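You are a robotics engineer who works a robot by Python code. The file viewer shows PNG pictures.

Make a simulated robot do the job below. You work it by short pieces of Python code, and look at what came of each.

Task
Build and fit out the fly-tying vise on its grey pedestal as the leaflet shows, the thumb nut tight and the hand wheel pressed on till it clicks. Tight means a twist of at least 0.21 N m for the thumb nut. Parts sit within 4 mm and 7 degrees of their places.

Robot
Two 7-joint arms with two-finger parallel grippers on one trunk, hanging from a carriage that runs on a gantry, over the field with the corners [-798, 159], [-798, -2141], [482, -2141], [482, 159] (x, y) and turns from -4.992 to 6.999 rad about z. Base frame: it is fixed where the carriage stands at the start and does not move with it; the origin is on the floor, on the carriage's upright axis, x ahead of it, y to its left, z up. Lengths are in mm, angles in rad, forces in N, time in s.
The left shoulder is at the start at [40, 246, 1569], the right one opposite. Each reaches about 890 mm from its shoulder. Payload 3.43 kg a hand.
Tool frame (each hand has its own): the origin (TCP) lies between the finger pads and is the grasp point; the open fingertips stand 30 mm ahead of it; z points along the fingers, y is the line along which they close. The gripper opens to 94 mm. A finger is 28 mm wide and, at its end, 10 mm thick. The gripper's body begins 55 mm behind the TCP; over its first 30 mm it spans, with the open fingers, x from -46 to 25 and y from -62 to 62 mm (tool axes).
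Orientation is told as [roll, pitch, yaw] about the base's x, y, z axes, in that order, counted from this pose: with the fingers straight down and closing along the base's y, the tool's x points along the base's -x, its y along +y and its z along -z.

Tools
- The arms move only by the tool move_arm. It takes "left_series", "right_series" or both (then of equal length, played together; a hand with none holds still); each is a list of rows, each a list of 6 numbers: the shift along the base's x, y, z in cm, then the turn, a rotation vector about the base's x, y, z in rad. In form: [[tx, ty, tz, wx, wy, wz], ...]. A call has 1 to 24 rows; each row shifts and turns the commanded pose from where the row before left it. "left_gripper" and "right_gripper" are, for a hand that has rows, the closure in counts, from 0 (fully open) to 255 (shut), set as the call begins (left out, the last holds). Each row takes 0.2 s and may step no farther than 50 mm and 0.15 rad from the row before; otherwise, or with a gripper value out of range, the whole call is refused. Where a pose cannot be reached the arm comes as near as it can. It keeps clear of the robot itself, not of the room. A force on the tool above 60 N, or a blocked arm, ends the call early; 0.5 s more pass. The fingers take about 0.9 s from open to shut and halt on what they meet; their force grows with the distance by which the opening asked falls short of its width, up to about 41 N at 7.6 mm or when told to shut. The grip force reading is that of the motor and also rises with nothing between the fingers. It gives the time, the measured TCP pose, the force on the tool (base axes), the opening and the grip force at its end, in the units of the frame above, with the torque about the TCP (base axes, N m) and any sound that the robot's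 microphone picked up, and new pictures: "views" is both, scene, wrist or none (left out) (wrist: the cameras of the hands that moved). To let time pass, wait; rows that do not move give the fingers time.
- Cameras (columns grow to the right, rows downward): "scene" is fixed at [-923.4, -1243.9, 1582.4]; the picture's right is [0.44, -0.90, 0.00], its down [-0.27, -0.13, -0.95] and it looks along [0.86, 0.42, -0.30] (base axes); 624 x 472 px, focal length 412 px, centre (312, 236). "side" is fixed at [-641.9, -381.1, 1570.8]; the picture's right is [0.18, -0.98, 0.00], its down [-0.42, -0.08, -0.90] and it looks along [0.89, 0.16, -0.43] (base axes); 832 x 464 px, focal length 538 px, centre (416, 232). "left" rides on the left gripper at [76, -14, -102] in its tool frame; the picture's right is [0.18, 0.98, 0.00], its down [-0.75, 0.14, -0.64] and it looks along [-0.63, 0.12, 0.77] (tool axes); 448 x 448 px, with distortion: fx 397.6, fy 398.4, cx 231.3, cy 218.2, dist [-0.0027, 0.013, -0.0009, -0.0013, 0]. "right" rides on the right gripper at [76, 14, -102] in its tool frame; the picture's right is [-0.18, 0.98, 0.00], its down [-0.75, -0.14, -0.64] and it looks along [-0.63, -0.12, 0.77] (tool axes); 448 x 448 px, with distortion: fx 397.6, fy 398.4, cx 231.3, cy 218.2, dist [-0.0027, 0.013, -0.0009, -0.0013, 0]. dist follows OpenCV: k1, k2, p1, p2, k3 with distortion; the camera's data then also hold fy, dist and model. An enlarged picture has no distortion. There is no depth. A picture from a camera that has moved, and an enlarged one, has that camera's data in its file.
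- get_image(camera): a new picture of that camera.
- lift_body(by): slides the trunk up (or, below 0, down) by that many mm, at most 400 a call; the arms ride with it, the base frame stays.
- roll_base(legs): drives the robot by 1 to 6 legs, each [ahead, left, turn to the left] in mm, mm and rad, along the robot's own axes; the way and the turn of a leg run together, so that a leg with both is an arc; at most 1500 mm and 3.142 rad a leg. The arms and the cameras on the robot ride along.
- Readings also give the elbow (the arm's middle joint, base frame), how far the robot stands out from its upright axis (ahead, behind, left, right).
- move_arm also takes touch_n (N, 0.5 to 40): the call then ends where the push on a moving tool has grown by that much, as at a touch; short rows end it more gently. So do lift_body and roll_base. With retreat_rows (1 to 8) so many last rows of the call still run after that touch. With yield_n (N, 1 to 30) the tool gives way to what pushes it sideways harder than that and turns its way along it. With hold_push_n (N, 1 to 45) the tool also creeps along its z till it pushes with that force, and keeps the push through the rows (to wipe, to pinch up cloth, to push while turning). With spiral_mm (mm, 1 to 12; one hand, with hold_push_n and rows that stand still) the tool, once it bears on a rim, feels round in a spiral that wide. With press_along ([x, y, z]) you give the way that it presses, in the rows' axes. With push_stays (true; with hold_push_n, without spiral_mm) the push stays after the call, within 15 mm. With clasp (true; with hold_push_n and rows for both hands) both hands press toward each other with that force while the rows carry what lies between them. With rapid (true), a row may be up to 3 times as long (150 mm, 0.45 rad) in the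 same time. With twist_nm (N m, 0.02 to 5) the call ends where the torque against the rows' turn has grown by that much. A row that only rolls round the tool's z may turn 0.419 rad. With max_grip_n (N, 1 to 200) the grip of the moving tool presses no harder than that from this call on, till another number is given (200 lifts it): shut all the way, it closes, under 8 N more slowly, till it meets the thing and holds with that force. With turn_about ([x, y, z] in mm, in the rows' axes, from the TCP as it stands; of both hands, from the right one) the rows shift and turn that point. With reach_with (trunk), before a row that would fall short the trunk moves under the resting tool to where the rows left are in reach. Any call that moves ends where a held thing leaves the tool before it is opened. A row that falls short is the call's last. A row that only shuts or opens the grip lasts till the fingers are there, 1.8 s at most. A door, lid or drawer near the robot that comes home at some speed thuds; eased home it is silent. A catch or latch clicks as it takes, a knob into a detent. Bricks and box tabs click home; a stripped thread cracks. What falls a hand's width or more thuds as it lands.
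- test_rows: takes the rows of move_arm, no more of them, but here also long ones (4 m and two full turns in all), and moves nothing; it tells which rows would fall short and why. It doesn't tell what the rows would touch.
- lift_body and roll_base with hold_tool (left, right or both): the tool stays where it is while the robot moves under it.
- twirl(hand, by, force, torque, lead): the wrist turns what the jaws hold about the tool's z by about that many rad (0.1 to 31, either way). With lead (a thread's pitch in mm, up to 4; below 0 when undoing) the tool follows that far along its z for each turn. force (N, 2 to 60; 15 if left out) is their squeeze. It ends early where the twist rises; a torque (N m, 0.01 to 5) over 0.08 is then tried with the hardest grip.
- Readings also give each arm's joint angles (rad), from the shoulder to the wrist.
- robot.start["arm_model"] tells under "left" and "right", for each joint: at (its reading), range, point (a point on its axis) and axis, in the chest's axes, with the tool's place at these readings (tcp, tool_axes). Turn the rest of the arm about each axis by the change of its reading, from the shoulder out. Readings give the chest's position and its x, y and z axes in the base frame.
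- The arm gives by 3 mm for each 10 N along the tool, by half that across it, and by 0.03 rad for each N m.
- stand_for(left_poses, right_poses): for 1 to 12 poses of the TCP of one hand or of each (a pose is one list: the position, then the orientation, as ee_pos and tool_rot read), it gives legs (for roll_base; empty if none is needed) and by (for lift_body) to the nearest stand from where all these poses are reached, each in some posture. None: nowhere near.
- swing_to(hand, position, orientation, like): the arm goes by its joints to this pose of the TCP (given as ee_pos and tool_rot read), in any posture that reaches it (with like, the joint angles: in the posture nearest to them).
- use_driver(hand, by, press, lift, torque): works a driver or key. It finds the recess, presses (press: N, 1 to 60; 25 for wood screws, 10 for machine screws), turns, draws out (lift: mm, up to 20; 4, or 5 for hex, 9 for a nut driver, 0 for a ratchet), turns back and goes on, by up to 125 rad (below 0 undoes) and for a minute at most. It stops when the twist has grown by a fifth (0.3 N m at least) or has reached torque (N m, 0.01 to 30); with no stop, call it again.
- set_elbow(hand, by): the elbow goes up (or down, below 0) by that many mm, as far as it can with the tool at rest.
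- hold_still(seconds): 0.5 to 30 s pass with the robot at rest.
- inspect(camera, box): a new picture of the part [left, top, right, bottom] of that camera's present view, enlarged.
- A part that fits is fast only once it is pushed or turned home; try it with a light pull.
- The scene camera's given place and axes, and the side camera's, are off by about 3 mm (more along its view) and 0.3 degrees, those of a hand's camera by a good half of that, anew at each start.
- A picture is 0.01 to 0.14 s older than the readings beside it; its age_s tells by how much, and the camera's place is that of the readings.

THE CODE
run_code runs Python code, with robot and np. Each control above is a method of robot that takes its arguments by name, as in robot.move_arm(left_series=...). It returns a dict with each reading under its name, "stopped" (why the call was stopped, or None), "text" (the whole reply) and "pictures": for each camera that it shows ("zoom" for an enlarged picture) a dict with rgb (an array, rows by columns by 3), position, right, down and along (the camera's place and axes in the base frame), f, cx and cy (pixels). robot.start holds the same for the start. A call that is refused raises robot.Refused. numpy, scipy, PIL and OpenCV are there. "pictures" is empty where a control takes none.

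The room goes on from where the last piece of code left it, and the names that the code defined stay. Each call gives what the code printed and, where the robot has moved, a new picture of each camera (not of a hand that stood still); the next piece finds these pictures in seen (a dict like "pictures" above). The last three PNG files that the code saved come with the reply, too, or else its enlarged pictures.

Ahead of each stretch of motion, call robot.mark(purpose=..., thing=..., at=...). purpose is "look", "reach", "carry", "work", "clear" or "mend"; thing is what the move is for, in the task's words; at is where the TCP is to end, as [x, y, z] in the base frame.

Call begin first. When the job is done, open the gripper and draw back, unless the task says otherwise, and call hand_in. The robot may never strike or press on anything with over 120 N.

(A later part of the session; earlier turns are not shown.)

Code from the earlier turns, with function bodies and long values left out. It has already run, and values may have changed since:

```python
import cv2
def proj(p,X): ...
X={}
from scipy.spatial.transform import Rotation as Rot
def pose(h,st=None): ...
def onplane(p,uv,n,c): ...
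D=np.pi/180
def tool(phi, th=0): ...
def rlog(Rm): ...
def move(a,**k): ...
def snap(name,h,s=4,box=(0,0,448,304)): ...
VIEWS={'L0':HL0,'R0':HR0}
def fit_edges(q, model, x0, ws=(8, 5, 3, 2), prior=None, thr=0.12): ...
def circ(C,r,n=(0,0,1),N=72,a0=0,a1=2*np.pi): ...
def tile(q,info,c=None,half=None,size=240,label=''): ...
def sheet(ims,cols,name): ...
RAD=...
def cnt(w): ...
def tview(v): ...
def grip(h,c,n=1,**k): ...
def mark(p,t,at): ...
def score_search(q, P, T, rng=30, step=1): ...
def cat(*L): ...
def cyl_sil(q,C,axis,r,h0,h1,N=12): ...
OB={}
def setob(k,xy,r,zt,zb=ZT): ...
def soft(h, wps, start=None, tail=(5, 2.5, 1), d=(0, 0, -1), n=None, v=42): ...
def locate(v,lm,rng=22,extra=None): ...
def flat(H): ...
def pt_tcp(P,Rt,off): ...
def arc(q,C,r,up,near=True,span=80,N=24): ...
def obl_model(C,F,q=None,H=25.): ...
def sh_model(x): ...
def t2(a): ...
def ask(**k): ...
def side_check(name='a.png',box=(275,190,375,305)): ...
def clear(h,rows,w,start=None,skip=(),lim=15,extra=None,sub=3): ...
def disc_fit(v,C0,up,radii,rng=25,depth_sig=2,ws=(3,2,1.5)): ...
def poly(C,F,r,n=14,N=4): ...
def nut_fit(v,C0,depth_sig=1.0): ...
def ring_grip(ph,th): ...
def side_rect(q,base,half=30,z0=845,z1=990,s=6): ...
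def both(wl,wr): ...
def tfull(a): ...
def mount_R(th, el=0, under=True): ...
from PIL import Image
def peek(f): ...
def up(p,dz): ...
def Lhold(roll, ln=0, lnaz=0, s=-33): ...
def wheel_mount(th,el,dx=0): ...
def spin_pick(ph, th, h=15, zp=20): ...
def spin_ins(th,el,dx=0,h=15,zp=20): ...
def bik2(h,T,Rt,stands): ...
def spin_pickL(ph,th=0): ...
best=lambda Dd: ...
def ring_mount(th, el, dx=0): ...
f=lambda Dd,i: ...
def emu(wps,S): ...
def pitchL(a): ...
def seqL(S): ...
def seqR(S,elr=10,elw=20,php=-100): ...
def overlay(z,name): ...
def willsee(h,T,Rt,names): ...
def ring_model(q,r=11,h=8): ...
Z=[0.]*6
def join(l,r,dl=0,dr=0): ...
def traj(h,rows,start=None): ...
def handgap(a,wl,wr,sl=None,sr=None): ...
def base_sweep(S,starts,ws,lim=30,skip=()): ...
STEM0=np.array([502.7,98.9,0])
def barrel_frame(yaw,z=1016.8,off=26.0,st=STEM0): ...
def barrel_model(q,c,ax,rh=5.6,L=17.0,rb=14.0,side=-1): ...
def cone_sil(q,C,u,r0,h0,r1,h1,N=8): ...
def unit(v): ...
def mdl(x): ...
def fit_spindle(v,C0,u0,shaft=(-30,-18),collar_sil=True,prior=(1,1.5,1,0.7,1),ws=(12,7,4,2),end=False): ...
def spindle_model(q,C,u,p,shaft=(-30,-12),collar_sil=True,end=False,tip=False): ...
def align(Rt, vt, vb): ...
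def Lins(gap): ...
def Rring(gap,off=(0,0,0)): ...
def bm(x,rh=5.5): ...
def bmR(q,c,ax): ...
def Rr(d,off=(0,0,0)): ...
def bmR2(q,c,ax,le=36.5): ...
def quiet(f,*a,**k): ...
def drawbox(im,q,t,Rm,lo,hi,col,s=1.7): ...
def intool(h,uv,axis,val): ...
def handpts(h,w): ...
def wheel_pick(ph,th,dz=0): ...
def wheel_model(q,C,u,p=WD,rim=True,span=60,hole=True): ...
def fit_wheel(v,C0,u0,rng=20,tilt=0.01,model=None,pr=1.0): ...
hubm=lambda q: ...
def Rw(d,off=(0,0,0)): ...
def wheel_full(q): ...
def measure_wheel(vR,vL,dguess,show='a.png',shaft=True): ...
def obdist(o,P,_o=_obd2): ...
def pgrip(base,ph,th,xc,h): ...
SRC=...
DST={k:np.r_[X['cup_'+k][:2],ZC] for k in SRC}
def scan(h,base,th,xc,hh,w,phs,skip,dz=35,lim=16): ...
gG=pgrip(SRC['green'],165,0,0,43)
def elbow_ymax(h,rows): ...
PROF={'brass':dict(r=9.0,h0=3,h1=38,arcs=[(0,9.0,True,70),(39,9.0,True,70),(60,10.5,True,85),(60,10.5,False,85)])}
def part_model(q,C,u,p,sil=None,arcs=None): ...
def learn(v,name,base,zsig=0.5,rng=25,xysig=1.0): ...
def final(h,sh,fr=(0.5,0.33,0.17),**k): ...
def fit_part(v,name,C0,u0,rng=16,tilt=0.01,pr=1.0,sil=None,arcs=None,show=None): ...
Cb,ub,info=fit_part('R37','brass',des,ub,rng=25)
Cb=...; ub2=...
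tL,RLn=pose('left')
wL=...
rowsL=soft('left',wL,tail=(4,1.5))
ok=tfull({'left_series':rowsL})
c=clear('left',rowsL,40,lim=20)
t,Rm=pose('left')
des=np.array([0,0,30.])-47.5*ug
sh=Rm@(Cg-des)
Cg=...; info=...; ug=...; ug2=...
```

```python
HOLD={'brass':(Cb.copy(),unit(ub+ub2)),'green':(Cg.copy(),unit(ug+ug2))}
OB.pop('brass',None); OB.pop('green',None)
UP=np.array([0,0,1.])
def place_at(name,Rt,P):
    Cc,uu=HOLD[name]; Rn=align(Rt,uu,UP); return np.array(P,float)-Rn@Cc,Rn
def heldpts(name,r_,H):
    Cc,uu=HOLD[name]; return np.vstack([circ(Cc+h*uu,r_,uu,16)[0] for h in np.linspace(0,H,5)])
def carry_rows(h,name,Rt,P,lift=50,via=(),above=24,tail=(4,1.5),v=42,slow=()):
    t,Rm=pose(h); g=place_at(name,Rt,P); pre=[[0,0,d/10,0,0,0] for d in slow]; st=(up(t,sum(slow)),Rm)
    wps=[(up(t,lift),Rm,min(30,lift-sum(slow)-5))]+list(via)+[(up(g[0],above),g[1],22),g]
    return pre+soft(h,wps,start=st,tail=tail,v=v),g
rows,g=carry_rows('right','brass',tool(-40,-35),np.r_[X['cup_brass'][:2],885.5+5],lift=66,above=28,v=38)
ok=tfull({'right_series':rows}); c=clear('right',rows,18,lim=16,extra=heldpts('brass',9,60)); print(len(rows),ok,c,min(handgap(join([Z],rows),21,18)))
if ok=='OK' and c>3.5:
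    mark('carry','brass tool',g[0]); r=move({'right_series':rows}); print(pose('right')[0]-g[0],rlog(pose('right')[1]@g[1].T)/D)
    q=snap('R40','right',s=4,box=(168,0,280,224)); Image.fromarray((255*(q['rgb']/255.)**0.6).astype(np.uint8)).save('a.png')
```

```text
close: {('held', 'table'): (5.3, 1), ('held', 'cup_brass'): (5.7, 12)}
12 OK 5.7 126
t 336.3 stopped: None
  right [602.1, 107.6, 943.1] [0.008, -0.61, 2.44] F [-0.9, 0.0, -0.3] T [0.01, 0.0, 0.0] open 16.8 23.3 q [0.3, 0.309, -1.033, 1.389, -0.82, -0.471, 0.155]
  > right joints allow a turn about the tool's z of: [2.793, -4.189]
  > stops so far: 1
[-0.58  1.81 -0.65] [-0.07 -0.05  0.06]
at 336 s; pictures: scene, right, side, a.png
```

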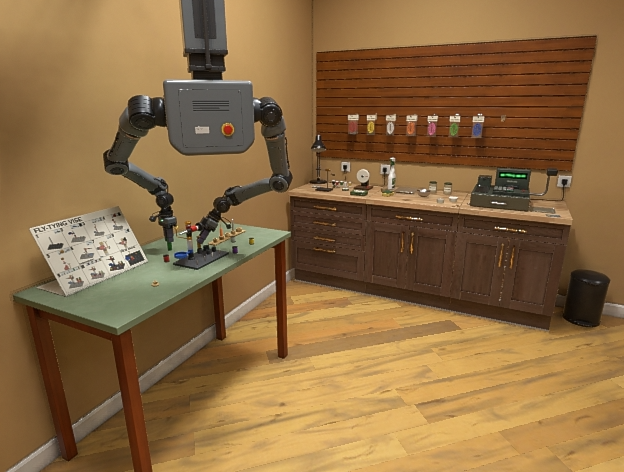

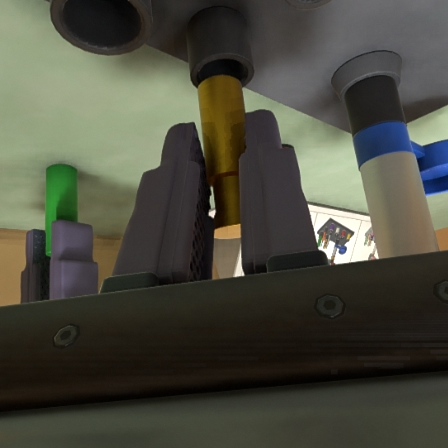

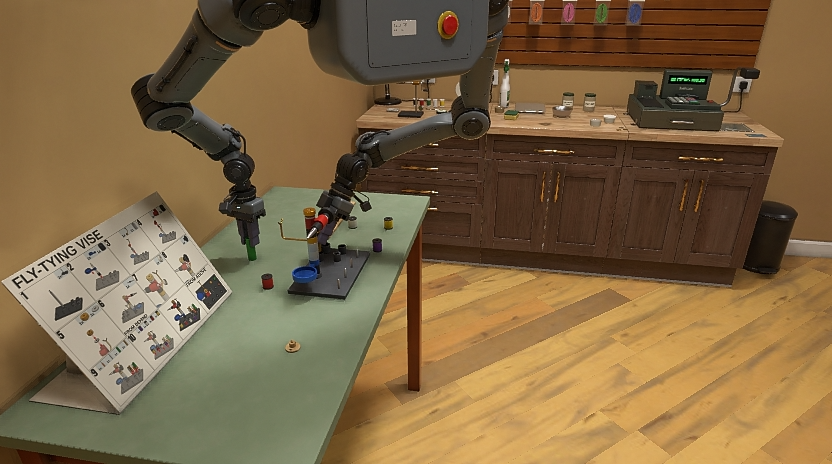

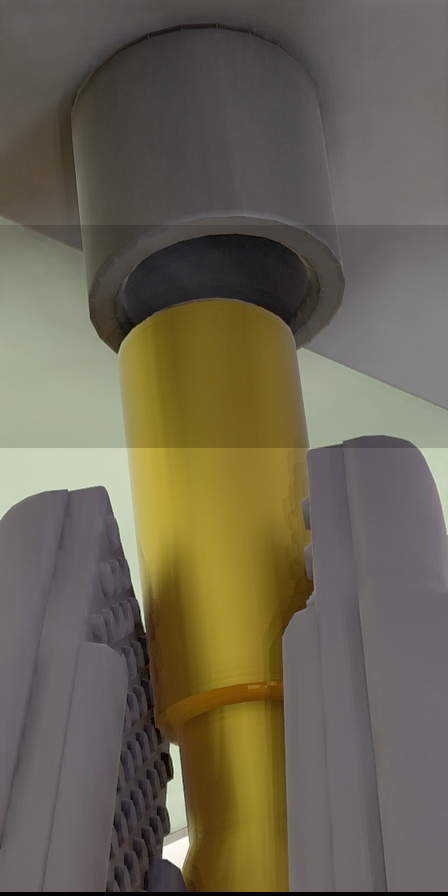

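```python
CUPI={'cup_brass':9.75,'cup_green':12.25,'cup_grey':6.75,'cup_orange':8.25}
def cupm(q,k,far=True):
    c=X[k]; r_=RAD[k]; L=[arc(q,c,r_,UP,True,105,20),cyl_sil(q,c,UP,r_,-20,-2,8),arc(q,np.r_[c[:2],862.6],r_,UP,True,75,12)]
    if far: L.append(arc(q,c,r_,UP,False,70,14))
    return cat(*L)
def colm(q,z0=875,z1=955): return cyl_sil(q,np.r_[STEM0[:2],0],UP,13.0,z0,z1,14)
def pinm(q,k): return cat(cyl_sil(q,np.r_[X[k][:2],0],UP,3.0,865,884,10),arc(q,np.r_[X[k][:2],862.6],3.0,UP,True,70,6))
def basecam(v,t,Rm):
    c=dict(tview(v)); c['position']=t+Rm@c['position']
    for k in('right','down','along'): c[k]=Rm@c[k]
    return c
def fit_hand(v,items,rng=22,sp=1.2,sr=1.5,show='a.png',size=(1100,)):
    h=VIEWS[v]['cam']; t,Rm=pose(h); qb=basecam(v,t,Rm); q=tview(v); H,W=q['rgb'].shape[:2]
    P,T=cat(*[f(qb) for f in items]); u_=proj(qb,P); m=(u_[:,0]>8)&(u_[:,0]<W-8)&(u_[:,1]>8)&(u_[:,1]<H-8)&((P-qb['position'])@qb['along']>20); P,T=P[m],T[m]
    def mdl(x):
        Rn=Rot.from_rotvec(x[3:]/1000).as_matrix()@Rm; return (P-(t+x[:3]))@Rn,T@Rn
    sh_,sc=score_search(q,*mdl(np.zeros(6)),rng=rng); c=mdl(np.zeros(6))[0].mean(0); c1=onplane(q,proj(q,c)+sh_,q['along'],q['along']@c); x0=np.r_[-Rm@(c1-c),0,0,0]
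    x,info=fit_edges(q,mdl,x0,ws=(10,6,4,2),prior=[sp*1.5]*3+[sr]*3,thr=0.05)
    print('hand offset',np.round(x,2),'inl',round(info['inl'],2),'n',len(P))
    if show:
        im=(255*(q['rgb']/255.)**0.6).astype(np.uint8).copy()
        for p in info['mod']: cv2.circle(im,(int(round(p[0]*8)),int(round(p[1]*8))),12,(255,0,255),-1,cv2.LINE_AA,3)
        Image.fromarray(im).save(show)
    return t+x[:3],Rot.from_rotvec(x[3:]/1000).as_matrix()@Rm
def align_report(v,name,tt,Rn,target,sil,arcs,tilt=1.0,show='b.png'):
    Cc,uu,info=fit_part(v,name,*HOLD[name],rng=8,tilt=tilt,pr=0.5,sil=sil,arcs=arcs,show=show)
    d=tt+Rn@Cc-np.array(target,float); print('slip',np.round(Cc-HOLD[name][0],2),'tilt deg',np.round((Rn@uu)[:2]/D,2),'bottom rel target',np.round(d,2),'inl',round(info['inl'],2))
    HOLD[name]=(Cc,unit(uu+HOLD[name][1])); return d
snap('R40w','right',s=4,box=(0,0,448,224))
tt,Rn=fit_hand('R40w',[lambda q:cupm(q,'cup_brass',False),lambda q:cupm(q,'cup_green'),lambda q:cupm(q,'cup_grey'),colm])
d=align_report('R40w','brass',tt,Rn,X['cup_brass'],(2,24),(0,1))
```

```text
hand offset [  0.15   1.8    0.29 -13.31  -5.29   1.58] inl 0.57 n 109
slip [0.04 0.09 0.31] tilt deg [-0.71  1.02] bottom rel target [-0.3   2.81  4.13] inl 0.71
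at 336 s; pictures: a.png, b.png
```

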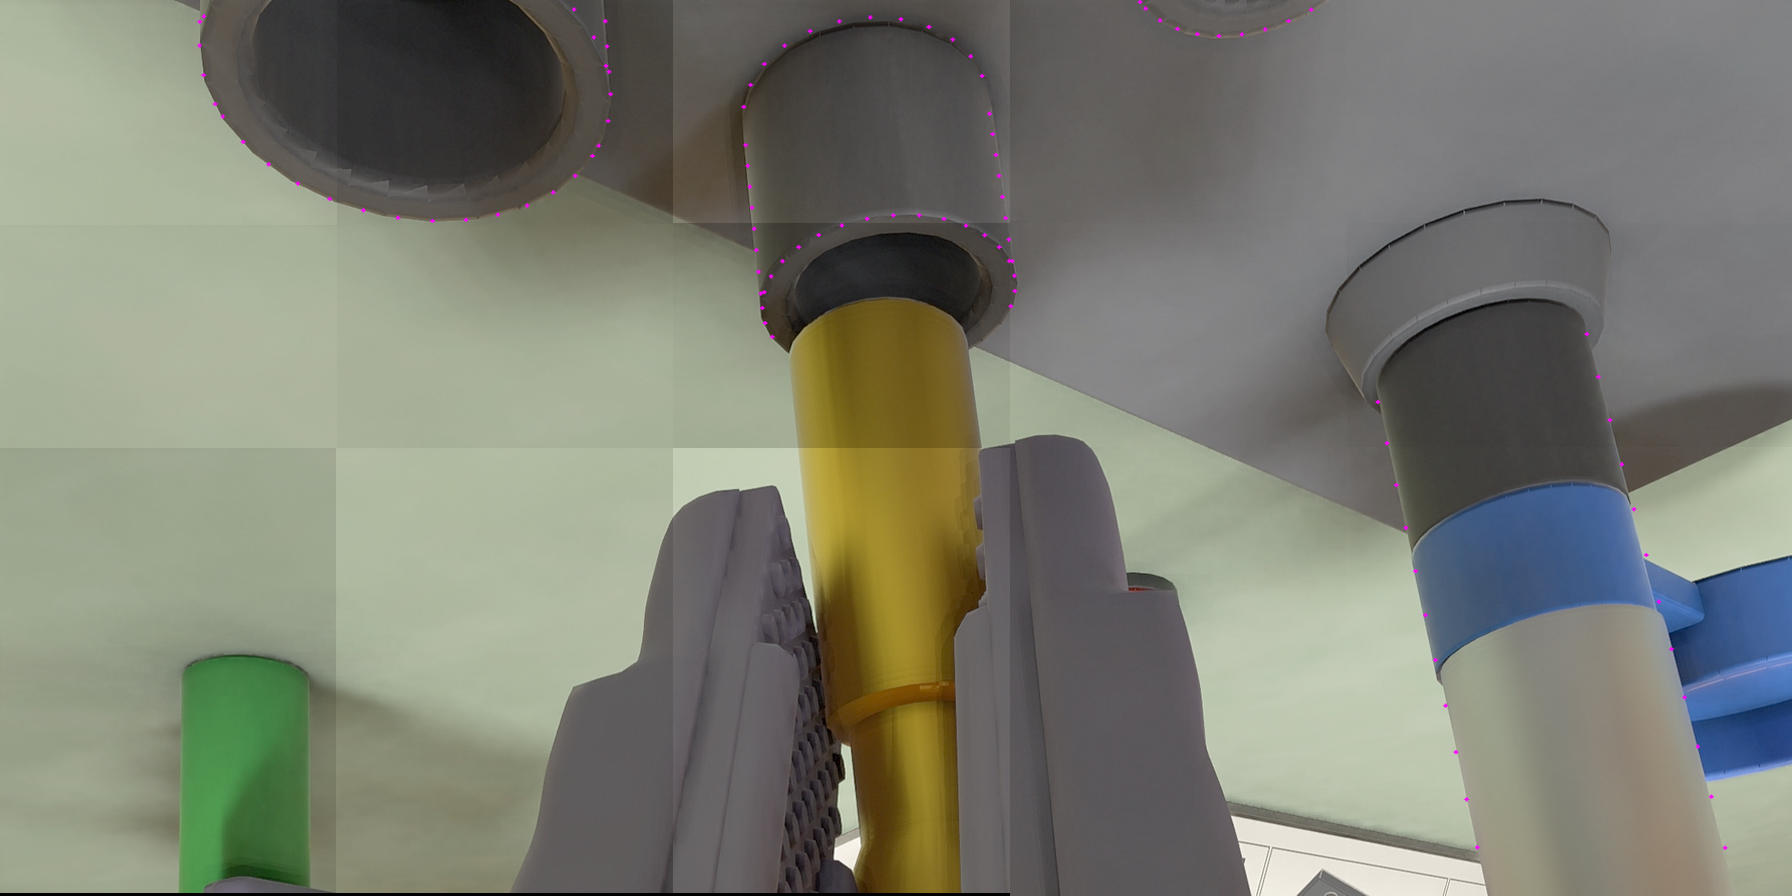

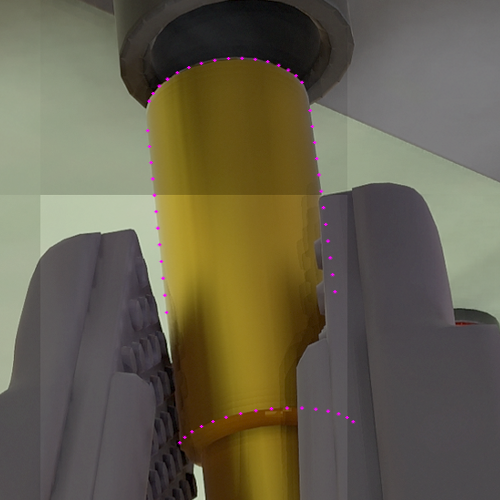

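```python
def cupm(q,k,far=True,foot=False):
    c=X[k]; r_=RAD[k]; L=[arc(q,c,r_,UP,True,105,20),cyl_sil(q,c,UP,r_,-20,-2,8)]
    if far: L.append(arc(q,c,r_,UP,False,70,14))
    return cat(*L)
for items,nm in(([lambda q:cupm(q,'cup_brass',False)],'one'),([lambda q:cupm(q,'cup_brass',False),lambda q:cupm(q,'cup_green'),lambda q:cupm(q,'cup_grey')],'three')):
    for sr in(0.1,0.5):
        tt,Rn=fit_hand('R40w',items,sr=sr,sp=0.8); Cc,uu=HOLD['brass']; print(nm,sr,np.round(tt+Rn@Cc-X['cup_brass'],2),np.round((Rn@uu)[:2]/D,2))
t,Rm=pose('right'); print('by reading',t+Rm@Cc-X['cup_brass'])
```

```text
hand offset [-0.87  2.27 -1.14 -0.    0.   -0.  ] inl 0.83 n 36
one 0.1 [-1.58  4.02  2.95] [-0.23  0.17]
hand offset [-0.86  2.27 -1.14 -0.01  0.03 -0.  ] inl 0.83 n 36
one 0.5 [-1.58  4.02  2.95] [-0.23  0.17]
hand offset [ 0.31  1.21  0.07 -0.01  0.01 -0.01] inl 0.55 n 74
three 0.1 [-0.4   2.96  4.17] [-0.23  0.17]
hand offset [ 0.4   1.53  0.25 -7.18 -0.06 -0.05] inl 0.65 n 74
three 0.5 [-0.31  2.9   4.25] [-0.23  0.58]
by reading [-0.72  1.75  4.09]
at 336 s; pictures: a.png
```

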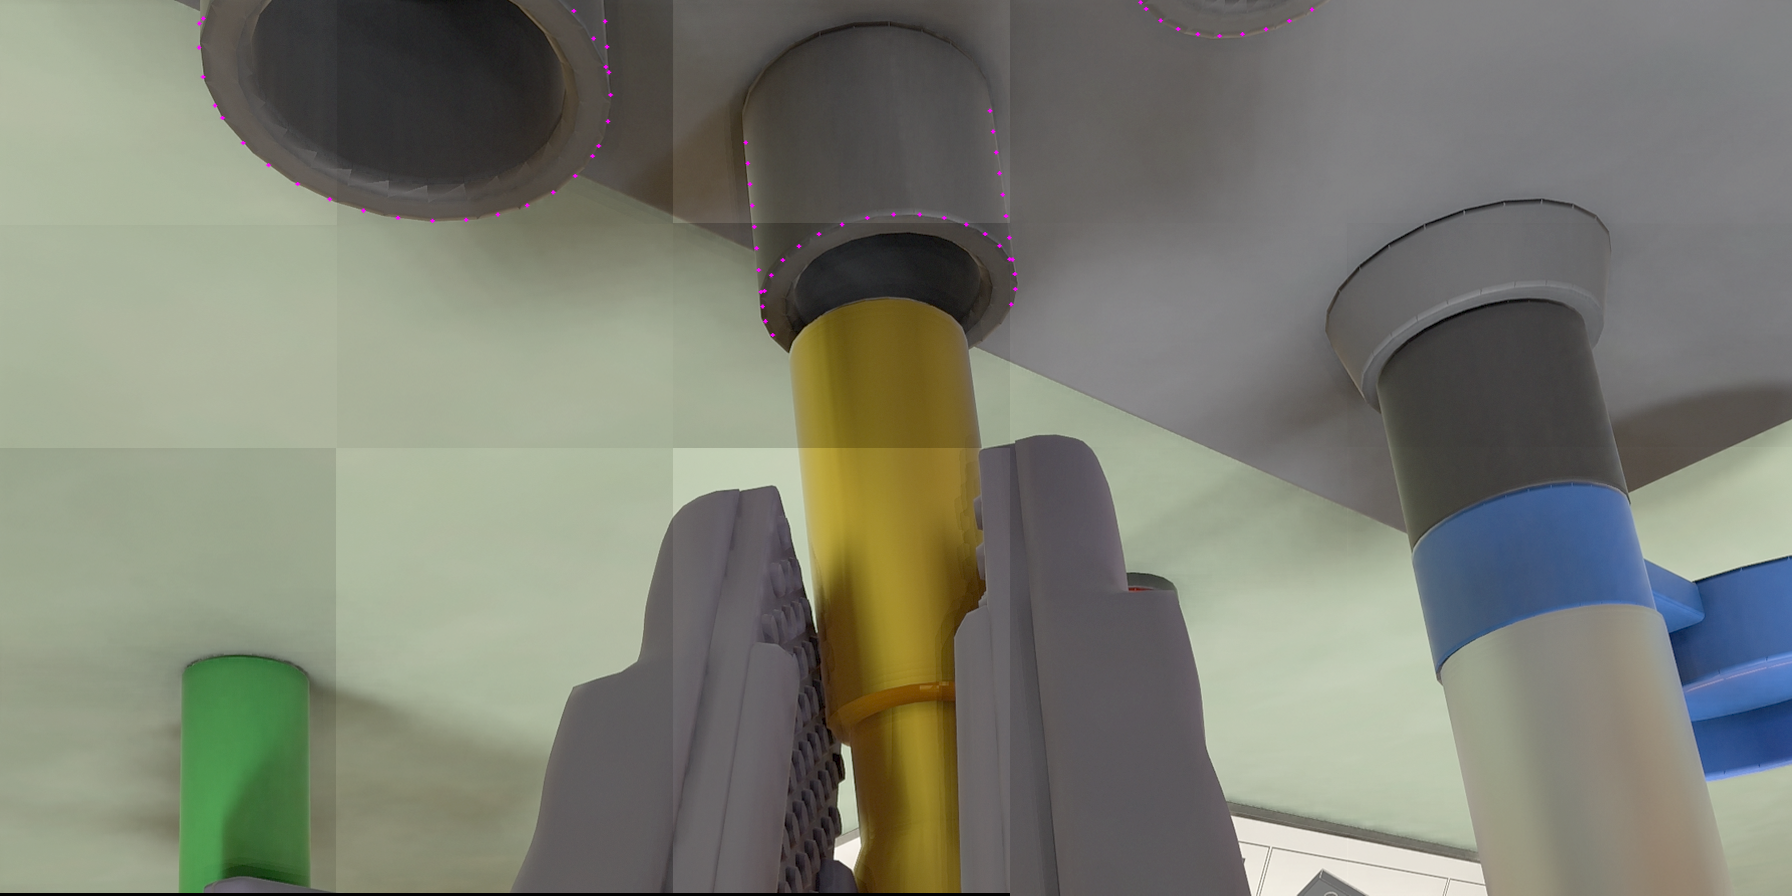

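```python
def lower(h,d,zfloor_rel,thing,touch=4,entry=None):
    # d: foot relative to the rim's centre; goes down till zfloor_rel (below the rim)
    tot=d[2]-zfloor_rel; a_=max(d[2]-3.0,0.3); steps=[a_*0.6,a_*0.4+0.8,1.6,1.8,2.2]; end=[2.2,1.7,1.3,1.0]; mid=tot-sum(steps)-sum(end); n=int(np.ceil(mid/5)); steps+= [mid/n]*n+end
    rows=[[0,0,-s/10,0,0,0] for s in steps]; rows[0][0]=-d[0]/10; rows[0][1]=-d[1]/10; rows=[[float(x) for x in r_] for r_ in rows]
    t0=pose(h)[0]; mark('carry',thing,t0+[-d[0],-d[1],-tot]); r=move({h+'_series':rows},touch_n=touch)
    print('went',np.round(pose(h)[0]-t0,1),'foot rel rim z',round(d[2]+(pose(h)[0]-t0)[2],1)); return r
r=lower('right',np.array([-0.5,3.0,4.15]),-23.2,'brass tool')
q=snap('R41','right',s=4,box=(168,30,280,254)); Image.fromarray((255*(q['rgb']/255.)**0.6).astype(np.uint8)).save('a.png')
```

```text
t 338.1 stopped: stopped in row 6 (right hand): the force on the tool changed by as much as was asked; the commanded pose now lies on the row's line, as far along as the tool got
  right [601.7, 105.0, 938.0] [0.008, -0.61, 2.44] F [0.3, -0.8, 0.9] T [-0.04, 0.02, 0.0] open 16.8 23.3 q [0.291, 0.314, -1.037, 1.388, -0.81, -0.464, 0.145]
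  > right joints allow a turn about the tool's z of: [2.967, -4.189]
  > stops so far: 1
  > stopped in row 6 (right hand): the force on the tool changed by as much as was asked; the commanded pose now lies on the row's line, as far along as the tool got
went [-0.4 -2.6 -5.1] foot rel rim z -1.0
at 338 s; pictures: scene, right, side, a.png
```

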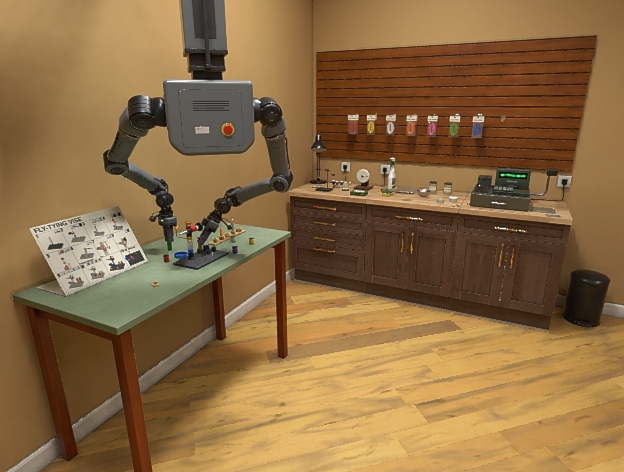

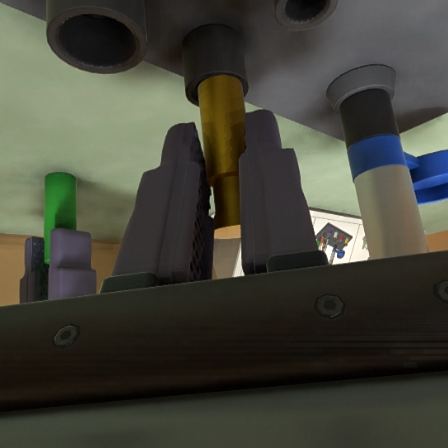

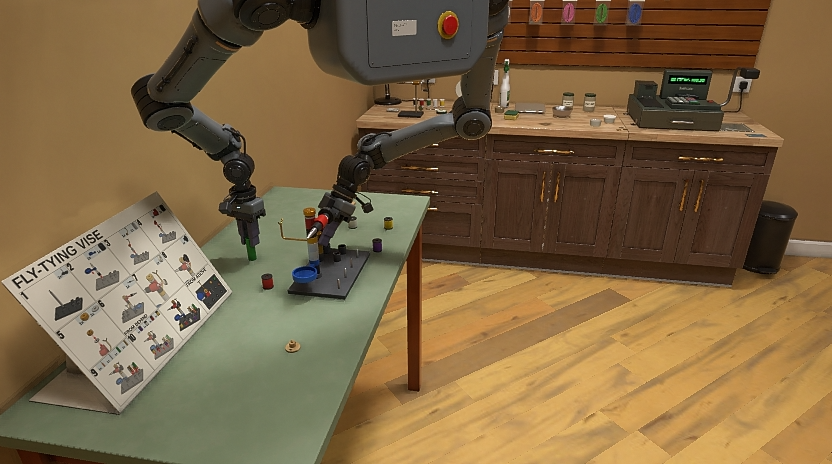

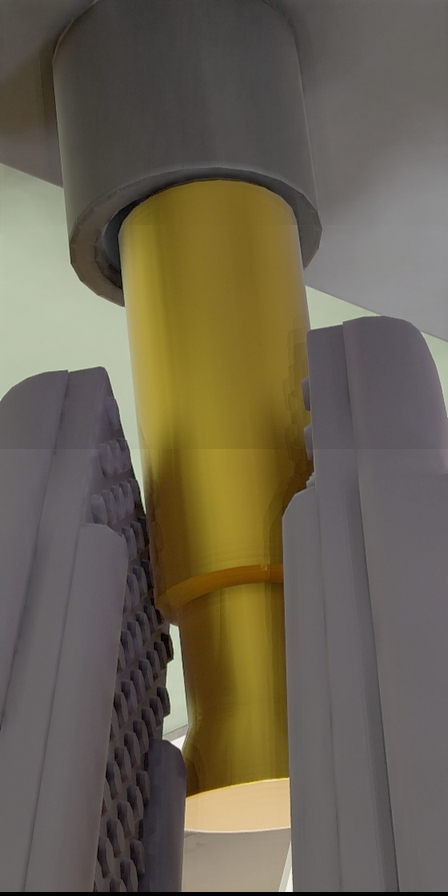

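```python
snap('R41w','right',s=4,box=(0,0,336,224))
three=[lambda q:cupm(q,'cup_brass',False),lambda q:cupm(q,'cup_green'),lambda q:cupm(q,'cup_grey')]
tt,Rn=fit_hand('R41w',three,sr=0.3,sp=0.8)
d=align_report('R41w','brass',tt,Rn,X['cup_brass'],(2,24),(0,1))
t,Rm=pose('right'); print('lateral (tool y) part',Rm[:,1]@d, Rm[:,1])
```

```text
hand offset [ 1.6  -1.07  0.79  0.03  4.96  0.01] inl 0.56 n 98
slip [ 0.06  0.13 -0.18] tilt deg [-0.15  0.47] bottom rel target [ 0.25 -2.11 -0.02] inl 0.84
lateral (tool y) part 1.4586754619223696 [-0.64 -0.77  0.01]
at 338 s; pictures: a.png, b.png
```

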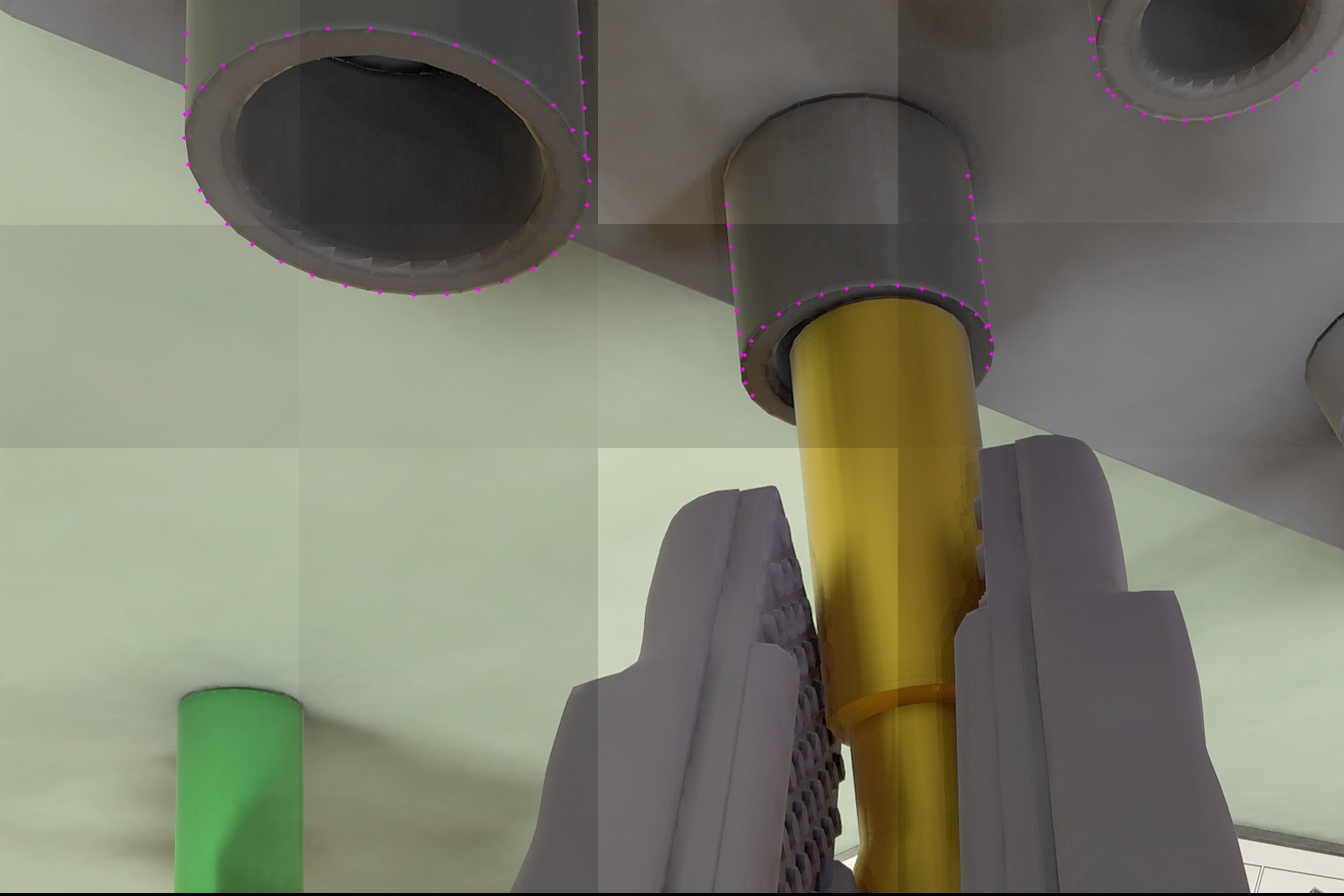

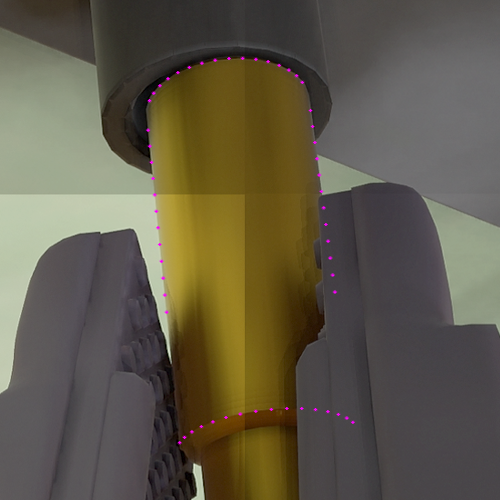

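```python
steps=[0.0,1.2,1.5,2,4,4,3.5,2.2,1.7,1.3,1.0,0.8]
rows=[[0,0,-s/10,0,0,0] for s in steps]; rows[0][0]=-0.02; rows[0][1]=0.18
t0=pose('right')[0]; mark('carry','brass tool',t0+[0,2,-23]); r=move({'right_series':[[float(x) for x in k] for k in rows]},touch_n=6); print(pose('right')[0]-t0)
snap('R42w','right',s=4,box=(0,0,336,254))
tt,Rn=fit_hand('R42w',[lambda q:arc(q,X['cup_brass'],12.75,UP,True,80,20),lambda q:cyl_sil(q,X['cup_brass'],UP,12.75,-20,-2,8),lambda q:cupm(q,'cup_green'),lambda q:cupm(q,'cup_grey')],sr=0.3,sp=0.8)
print('foot',tt+Rn@HOLD['brass'][0])
```

```text
t 340.6 stopped: None
  right [601.7, 106.9, 917.2] [0.006, -0.619, 2.442] F [-1.4, 2.2, 5.0] T [0.2, 0.14, 0.02] open 16.8 23.5 q [0.295, 0.284, -1.052, 1.29, -0.764, -0.414, 0.082]
  > right joints allow a turn about the tool's z of: [2.793, -4.189]
  > stops so far: 1
[  0.    1.9 -20.8]
hand offset [ 0.97 -0.38 -0.5   0.01  3.45 -0.03] inl 0.6 n 114
foot [586.77 119.76 863.51]
at 341 s; pictures: scene, right, side, a.png
```

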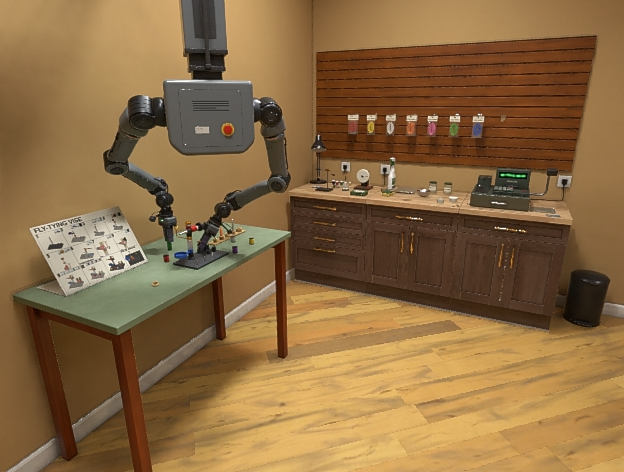

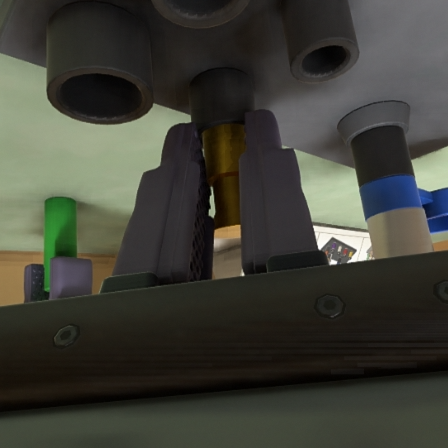

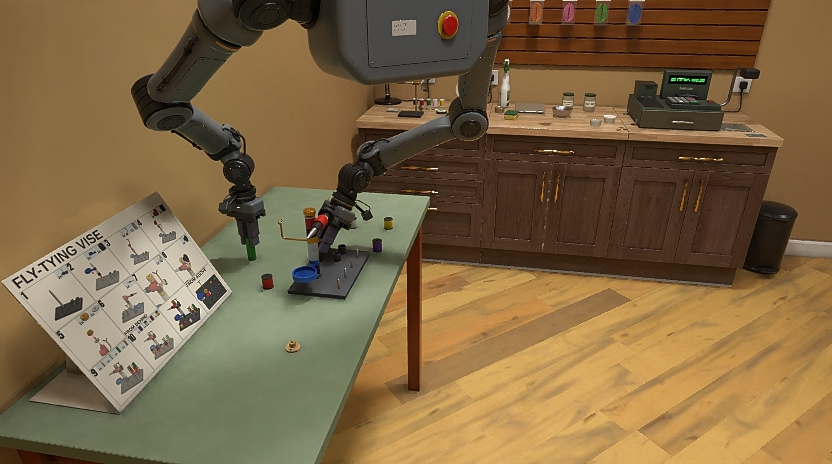

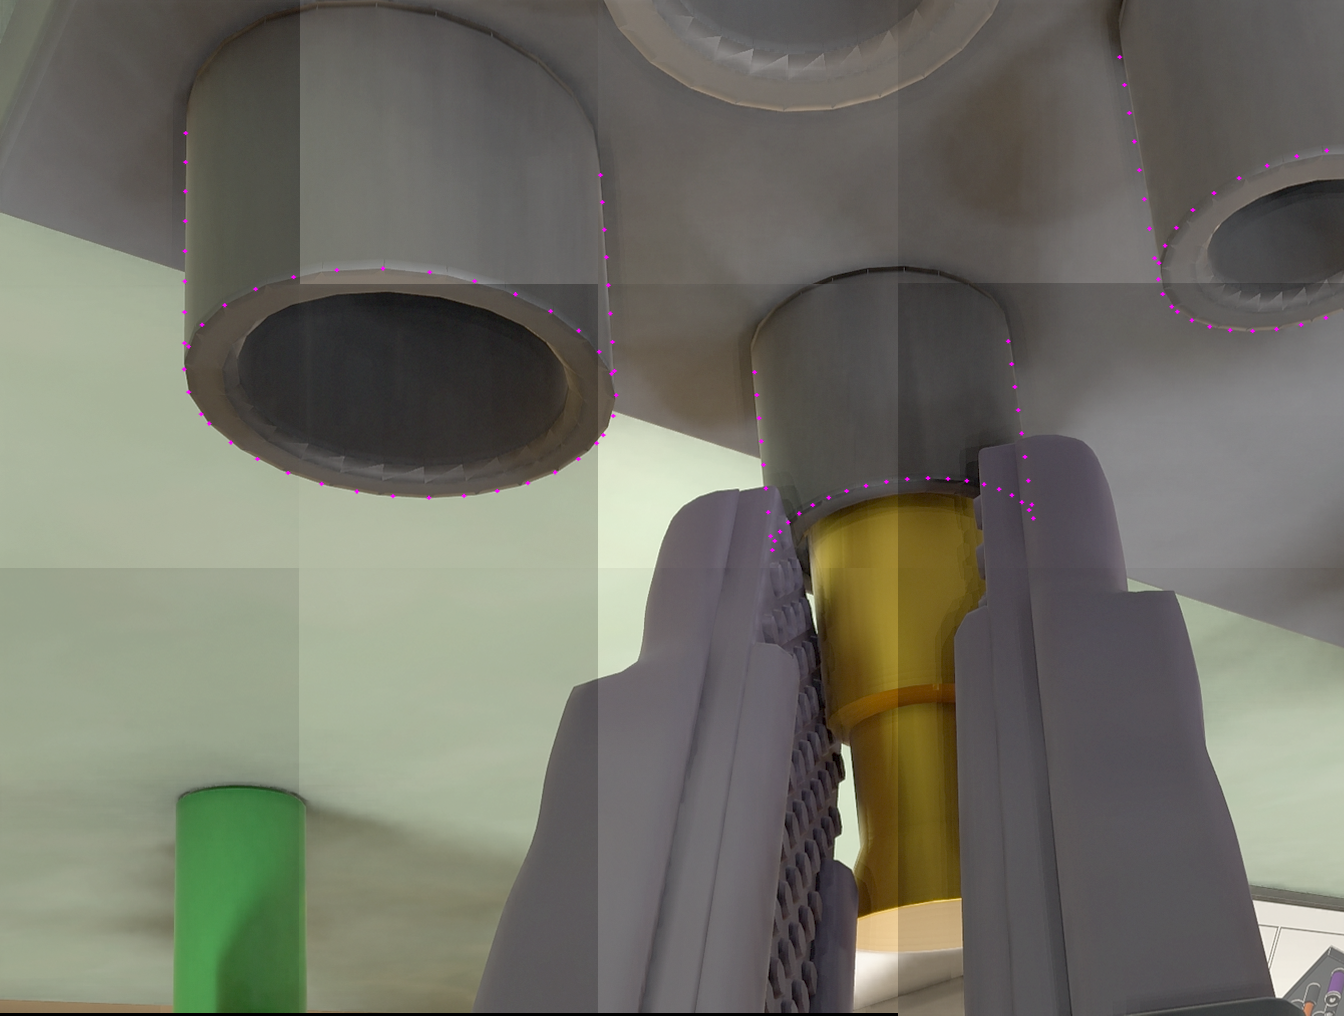

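```python
setob('brass_in',DST['brass'],10.6,924); ZC=863.5
gY=pgrip(SRC['grey'],-100,-30,8,36); zY=gY[1][:,2]
t,Rm=pose('right')
def reach_rows(h,g,back=42,via=(),pre=50,stop=8,v=44,rise=8):
    t,Rm=pose(h); z=g[1][:,2]
    wps=[(t-Rm[:,2]*back+[0,0,rise],Rm,25)]+list(via)+[(g[0]-z*pre+[0,0,6],g[1],28),(g[0]-z*stop,g[1])]
    return soft(h,wps,tail=(4,1.5),d=z,v=v),wps
rows,wps=reach_rows('right',gY,via=[(np.array([800,85,985.]),tool(-75,-32),80)])
ok=tfull({'right_series':rows}); c=clear('right',rows,31,lim=14); print(len(rows),ok,c)
if ok=='OK' and c>2.5:
    mark('clear','brass tool',wps[0][0]); grip('right',cnt(31))
    mark('reach','grey tool',wps[-1][0]); r=move({'right_series':rows}); print(pose('right')[0]-wps[-1][0])
    q=snap('R43','right',s=4,box=(168,20,280,300)); Image.fromarray((255*(q['rgb']/255.)**0.7).astype(np.uint8)).save('a.png')
    rows,g=carry_rows('left','green',tool(152,0),np.r_[X['cup_green'][:2],885.5+5],lift=62,above=28,v=38)
    ok=tfull({'left_series':rows}); c=clear('left',rows,21,lim=18,extra=heldpts('green',11.5,66)); hg=min(handgap(join(rows,[Z]),21,31)); print(len(rows),ok,c,hg)
    if ok=='OK' and c>3.5 and hg>30:
        mark('carry','green tool',g[0]); r=move({'left_series':rows}); print(pose('left')[0]-g[0],rlog(pose('left')[1]@g[1].T)/D)
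        q=snap('L44w','left',s=4,box=(0,0,448,224)); Image.fromarray((255*(q['rgb']/255.)**0.6).astype(np.uint8)).save('b.png')
```

```text
close: {('finger', 'cup_brass'): (10.0, 1), ('finger', 'cup_green'): (9.3, 1), ('finger', 'cup_grey'): (12.4, 1), ('finger', 'brass_in'): (4.8, 1), ('finger', 'greytip'): (5.2, 11)}
14 OK 4.8
t 342.4 stopped: None
  right [601.8, 106.7, 917.1] [0.004, -0.621, 2.441] F [-0.3, -0.1, 0.6] T [0.02, -0.04, 0.01] open 31.0 0.1 q [0.295, 0.284, -1.052, 1.29, -0.763, -0.41, 0.08]
  > right joints allow a turn about the tool's z of: [2.793, -4.189]
  > stops so far: 1
t 345.4 stopped: None
  right [934.3, 154.7, 927.9] [0.003, -0.513, 1.395] F [0.5, -0.3, 0.4] T [-0.02, 0.05, -0.02] open 31.0 0.0 q [0.487, 0.29, -0.702, 0.904, -0.538, -0.483, 0.508]
  > right joints allow a turn about the tool's z of: [2.618, -5.061]
  > stops so far: 1
[-0.75 -1.69 -3.01]
close: {('held', 'table'): (4.6, 1), ('held', 'cup_green'): (5.5, 11)}
11 OK 5.5 181
t 347.9 stopped: None
  left [637.7, 118.7, 969.1] [0.001, 0.001, -0.487] F [-0.3, 0.1, 0.4] T [0.0, 0.01, 0.01] open 20.9 17.6 q [0.791, 0.274, -1.552, 1.436, -1.213, -0.705, 1.326]
  > left joints allow a turn about the tool's z of: [4.887, -4.712]
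  > stops so far: 1
[-0.86  0.41 -0.15] [ 0.14 -0.07  0.1 ]
at 348 s; pictures: scene, right, left, side, a.png, b.png
```

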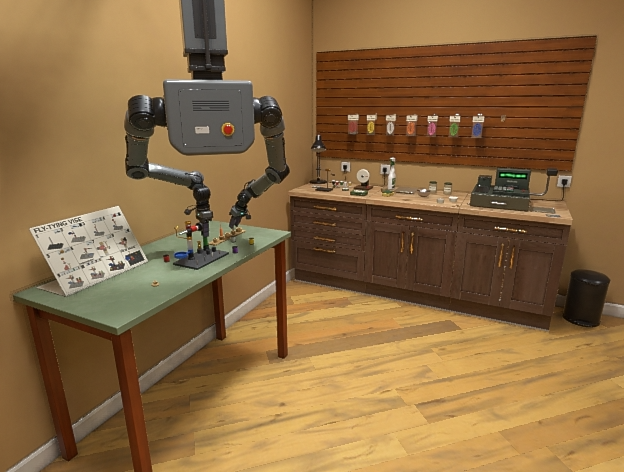

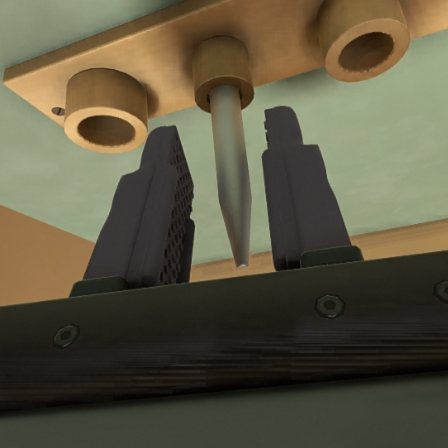

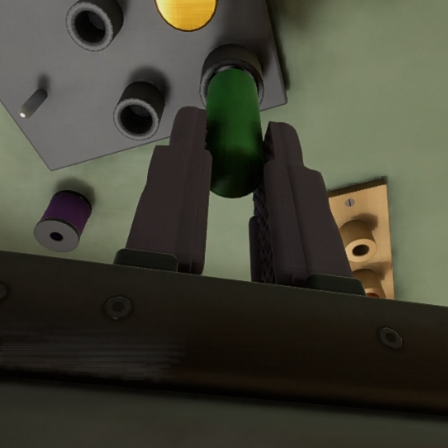

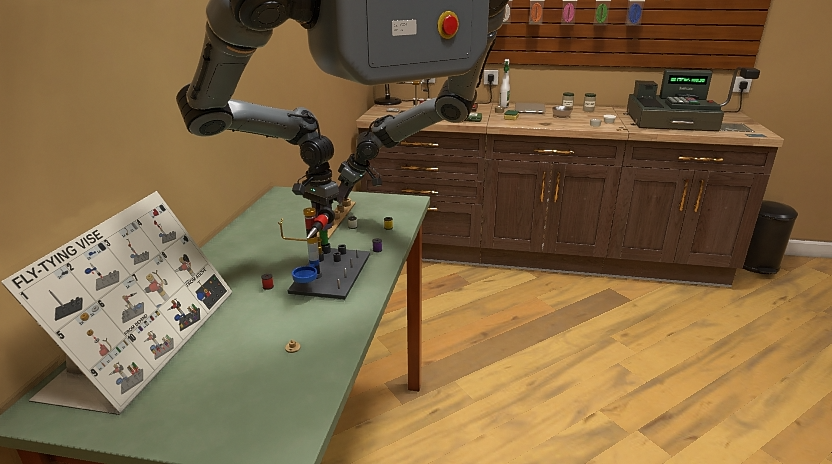

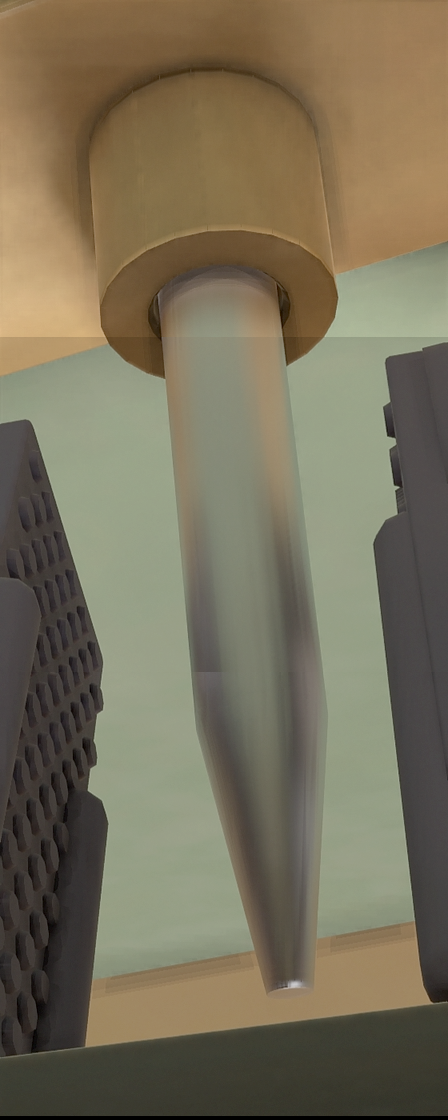

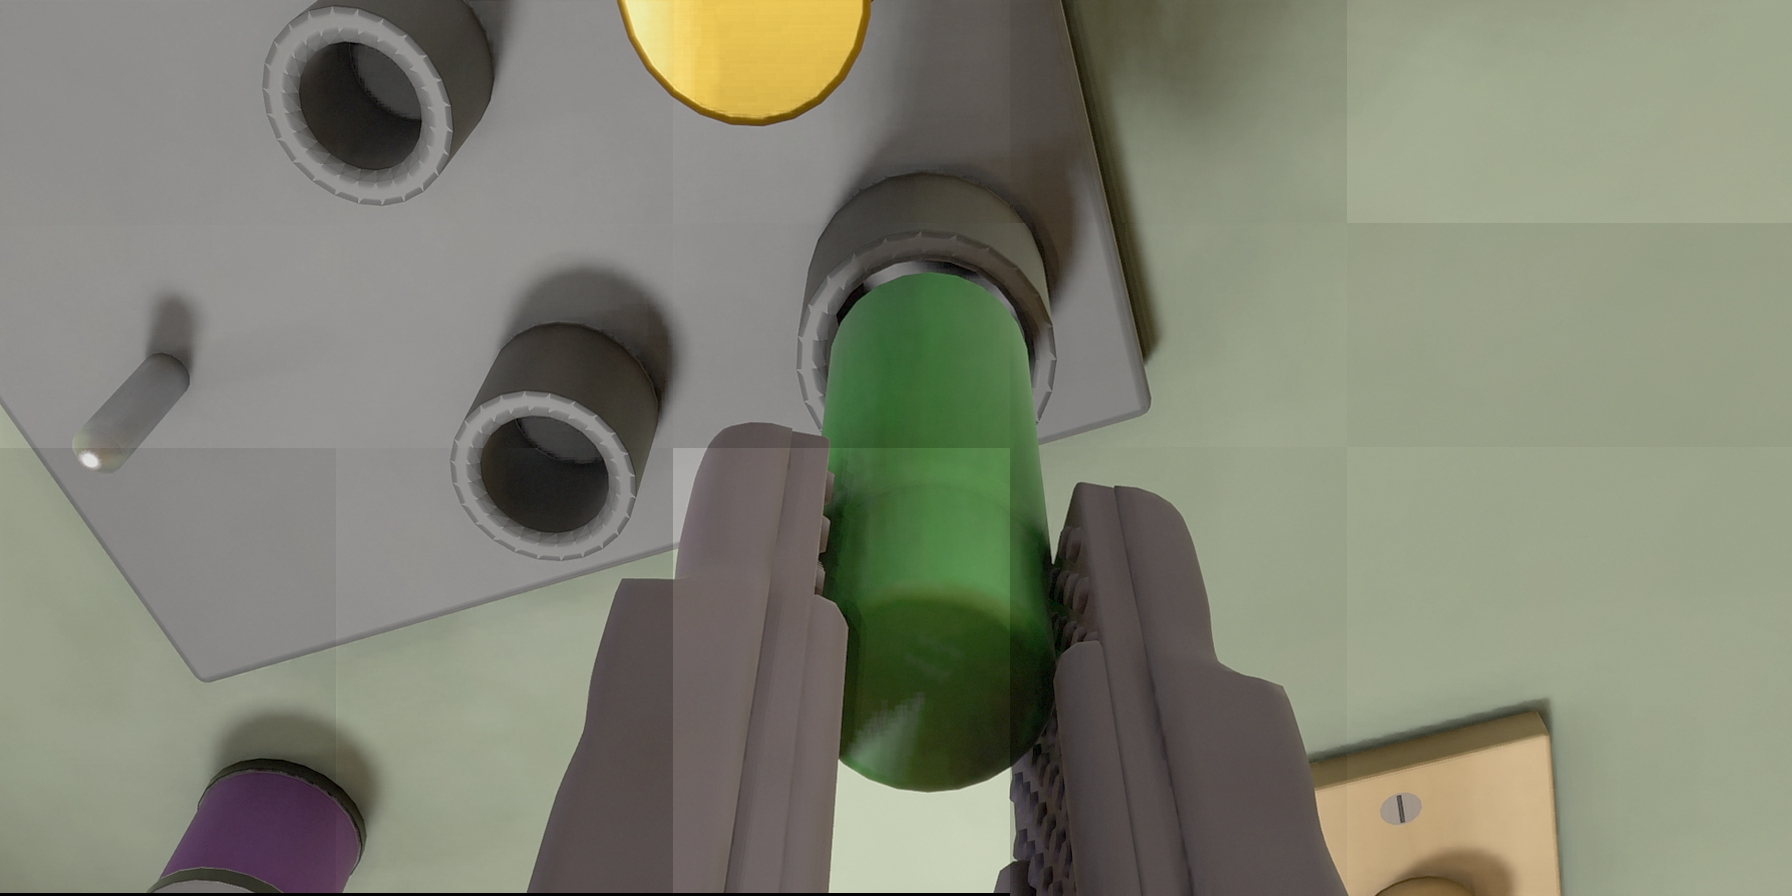

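```python
tt,Rn=fit_hand('L44w',[lambda q:cupm(q,'cup_green',False),lambda q:circ(X['cup_orange'],11.75,UP,36),lambda q:circ(X['cup_grey'],10.25,UP,36),lambda q:arc(q,X['purple'],13.9,UP,True,40,6)][:3],sr=0.3,sp=0.8)
dG=align_report('L44w','green',tt,Rn,X['cup_green'],(2,30),(0,1))
PROF['grey']=dict(r=6.0,h0=26,h1=66,arcs=[(90,1.8,False,85),(90,1.8,True,85)])
def grey_model(q,C,u,cup=True):
    L=[cyl_sil(q,C,u,6.0,24,66,14),cone_sil(q,C,u,6.0,69,1.9,89.5,8),circ(C+u*89.8,1.8,u,10)]
    return cat(*L)
t,Rm=pose('right'); q=tview('R43'); u0=Rm.T@UP; C0=Rm.T@(SRC['grey']-t)
def gm(C,u,p=(0,0,0,0)): return cat(cyl_sil(q,C,u,6.0+p[0],24,66,14),cone_sil(q,C,u,6.0+p[0],69+p[1],1.9+p[2],89.5,8),circ(C+u*89.8,1.8+p[2],u,10),arc(q,C+u*19,11.5+p[3],u,True,100,20),cyl_sil(q,C,u,11.5+p[3],2,17,6))
sh_,sc=score_search(q,*gm(C0,u0),rng=30); C1=onplane(q,proj(q,C0)+sh_,u0,u0@C0)
x,info=fit_edges(q,lambda x:gm(C1+Rm.T@x[:3],unit(u0+Rm.T@np.r_[x[3:5]*D,0]),x[5:]),np.zeros(9),ws=(10,6,3,2),prior=[1,1,0.6,0.5,0.5,0.1,2,0.3,0.4],thr=0.04)
Cy=C1+Rm.T@x[:3]; uy=unit(u0+Rm.T@np.r_[x[3:5]*D,0]); print('grey at',t+Rm@Cy,SRC['grey'],x[3:],info['inl']); sheet([tile(q,info,size=700)],1,'c.png')
```

```text
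hand offset [-0.23  0.08  0.39 -0.03  0.01  0.  ] inl 0.52 n 104
slip [ 0.02 -0.01 -0.06] tilt deg [-0.02 -0.09] bottom rel target [-1.01  0.68  5.3 ] inl 0.91
grey at [937.83 170.53 857.61] [937.15 168.27 858.  ] [-0.05  0.04  0.05 -4.56  0.16  0.58] 0.9534883720930233
at 348 s; pictures: a.png, b.png, c.png
```

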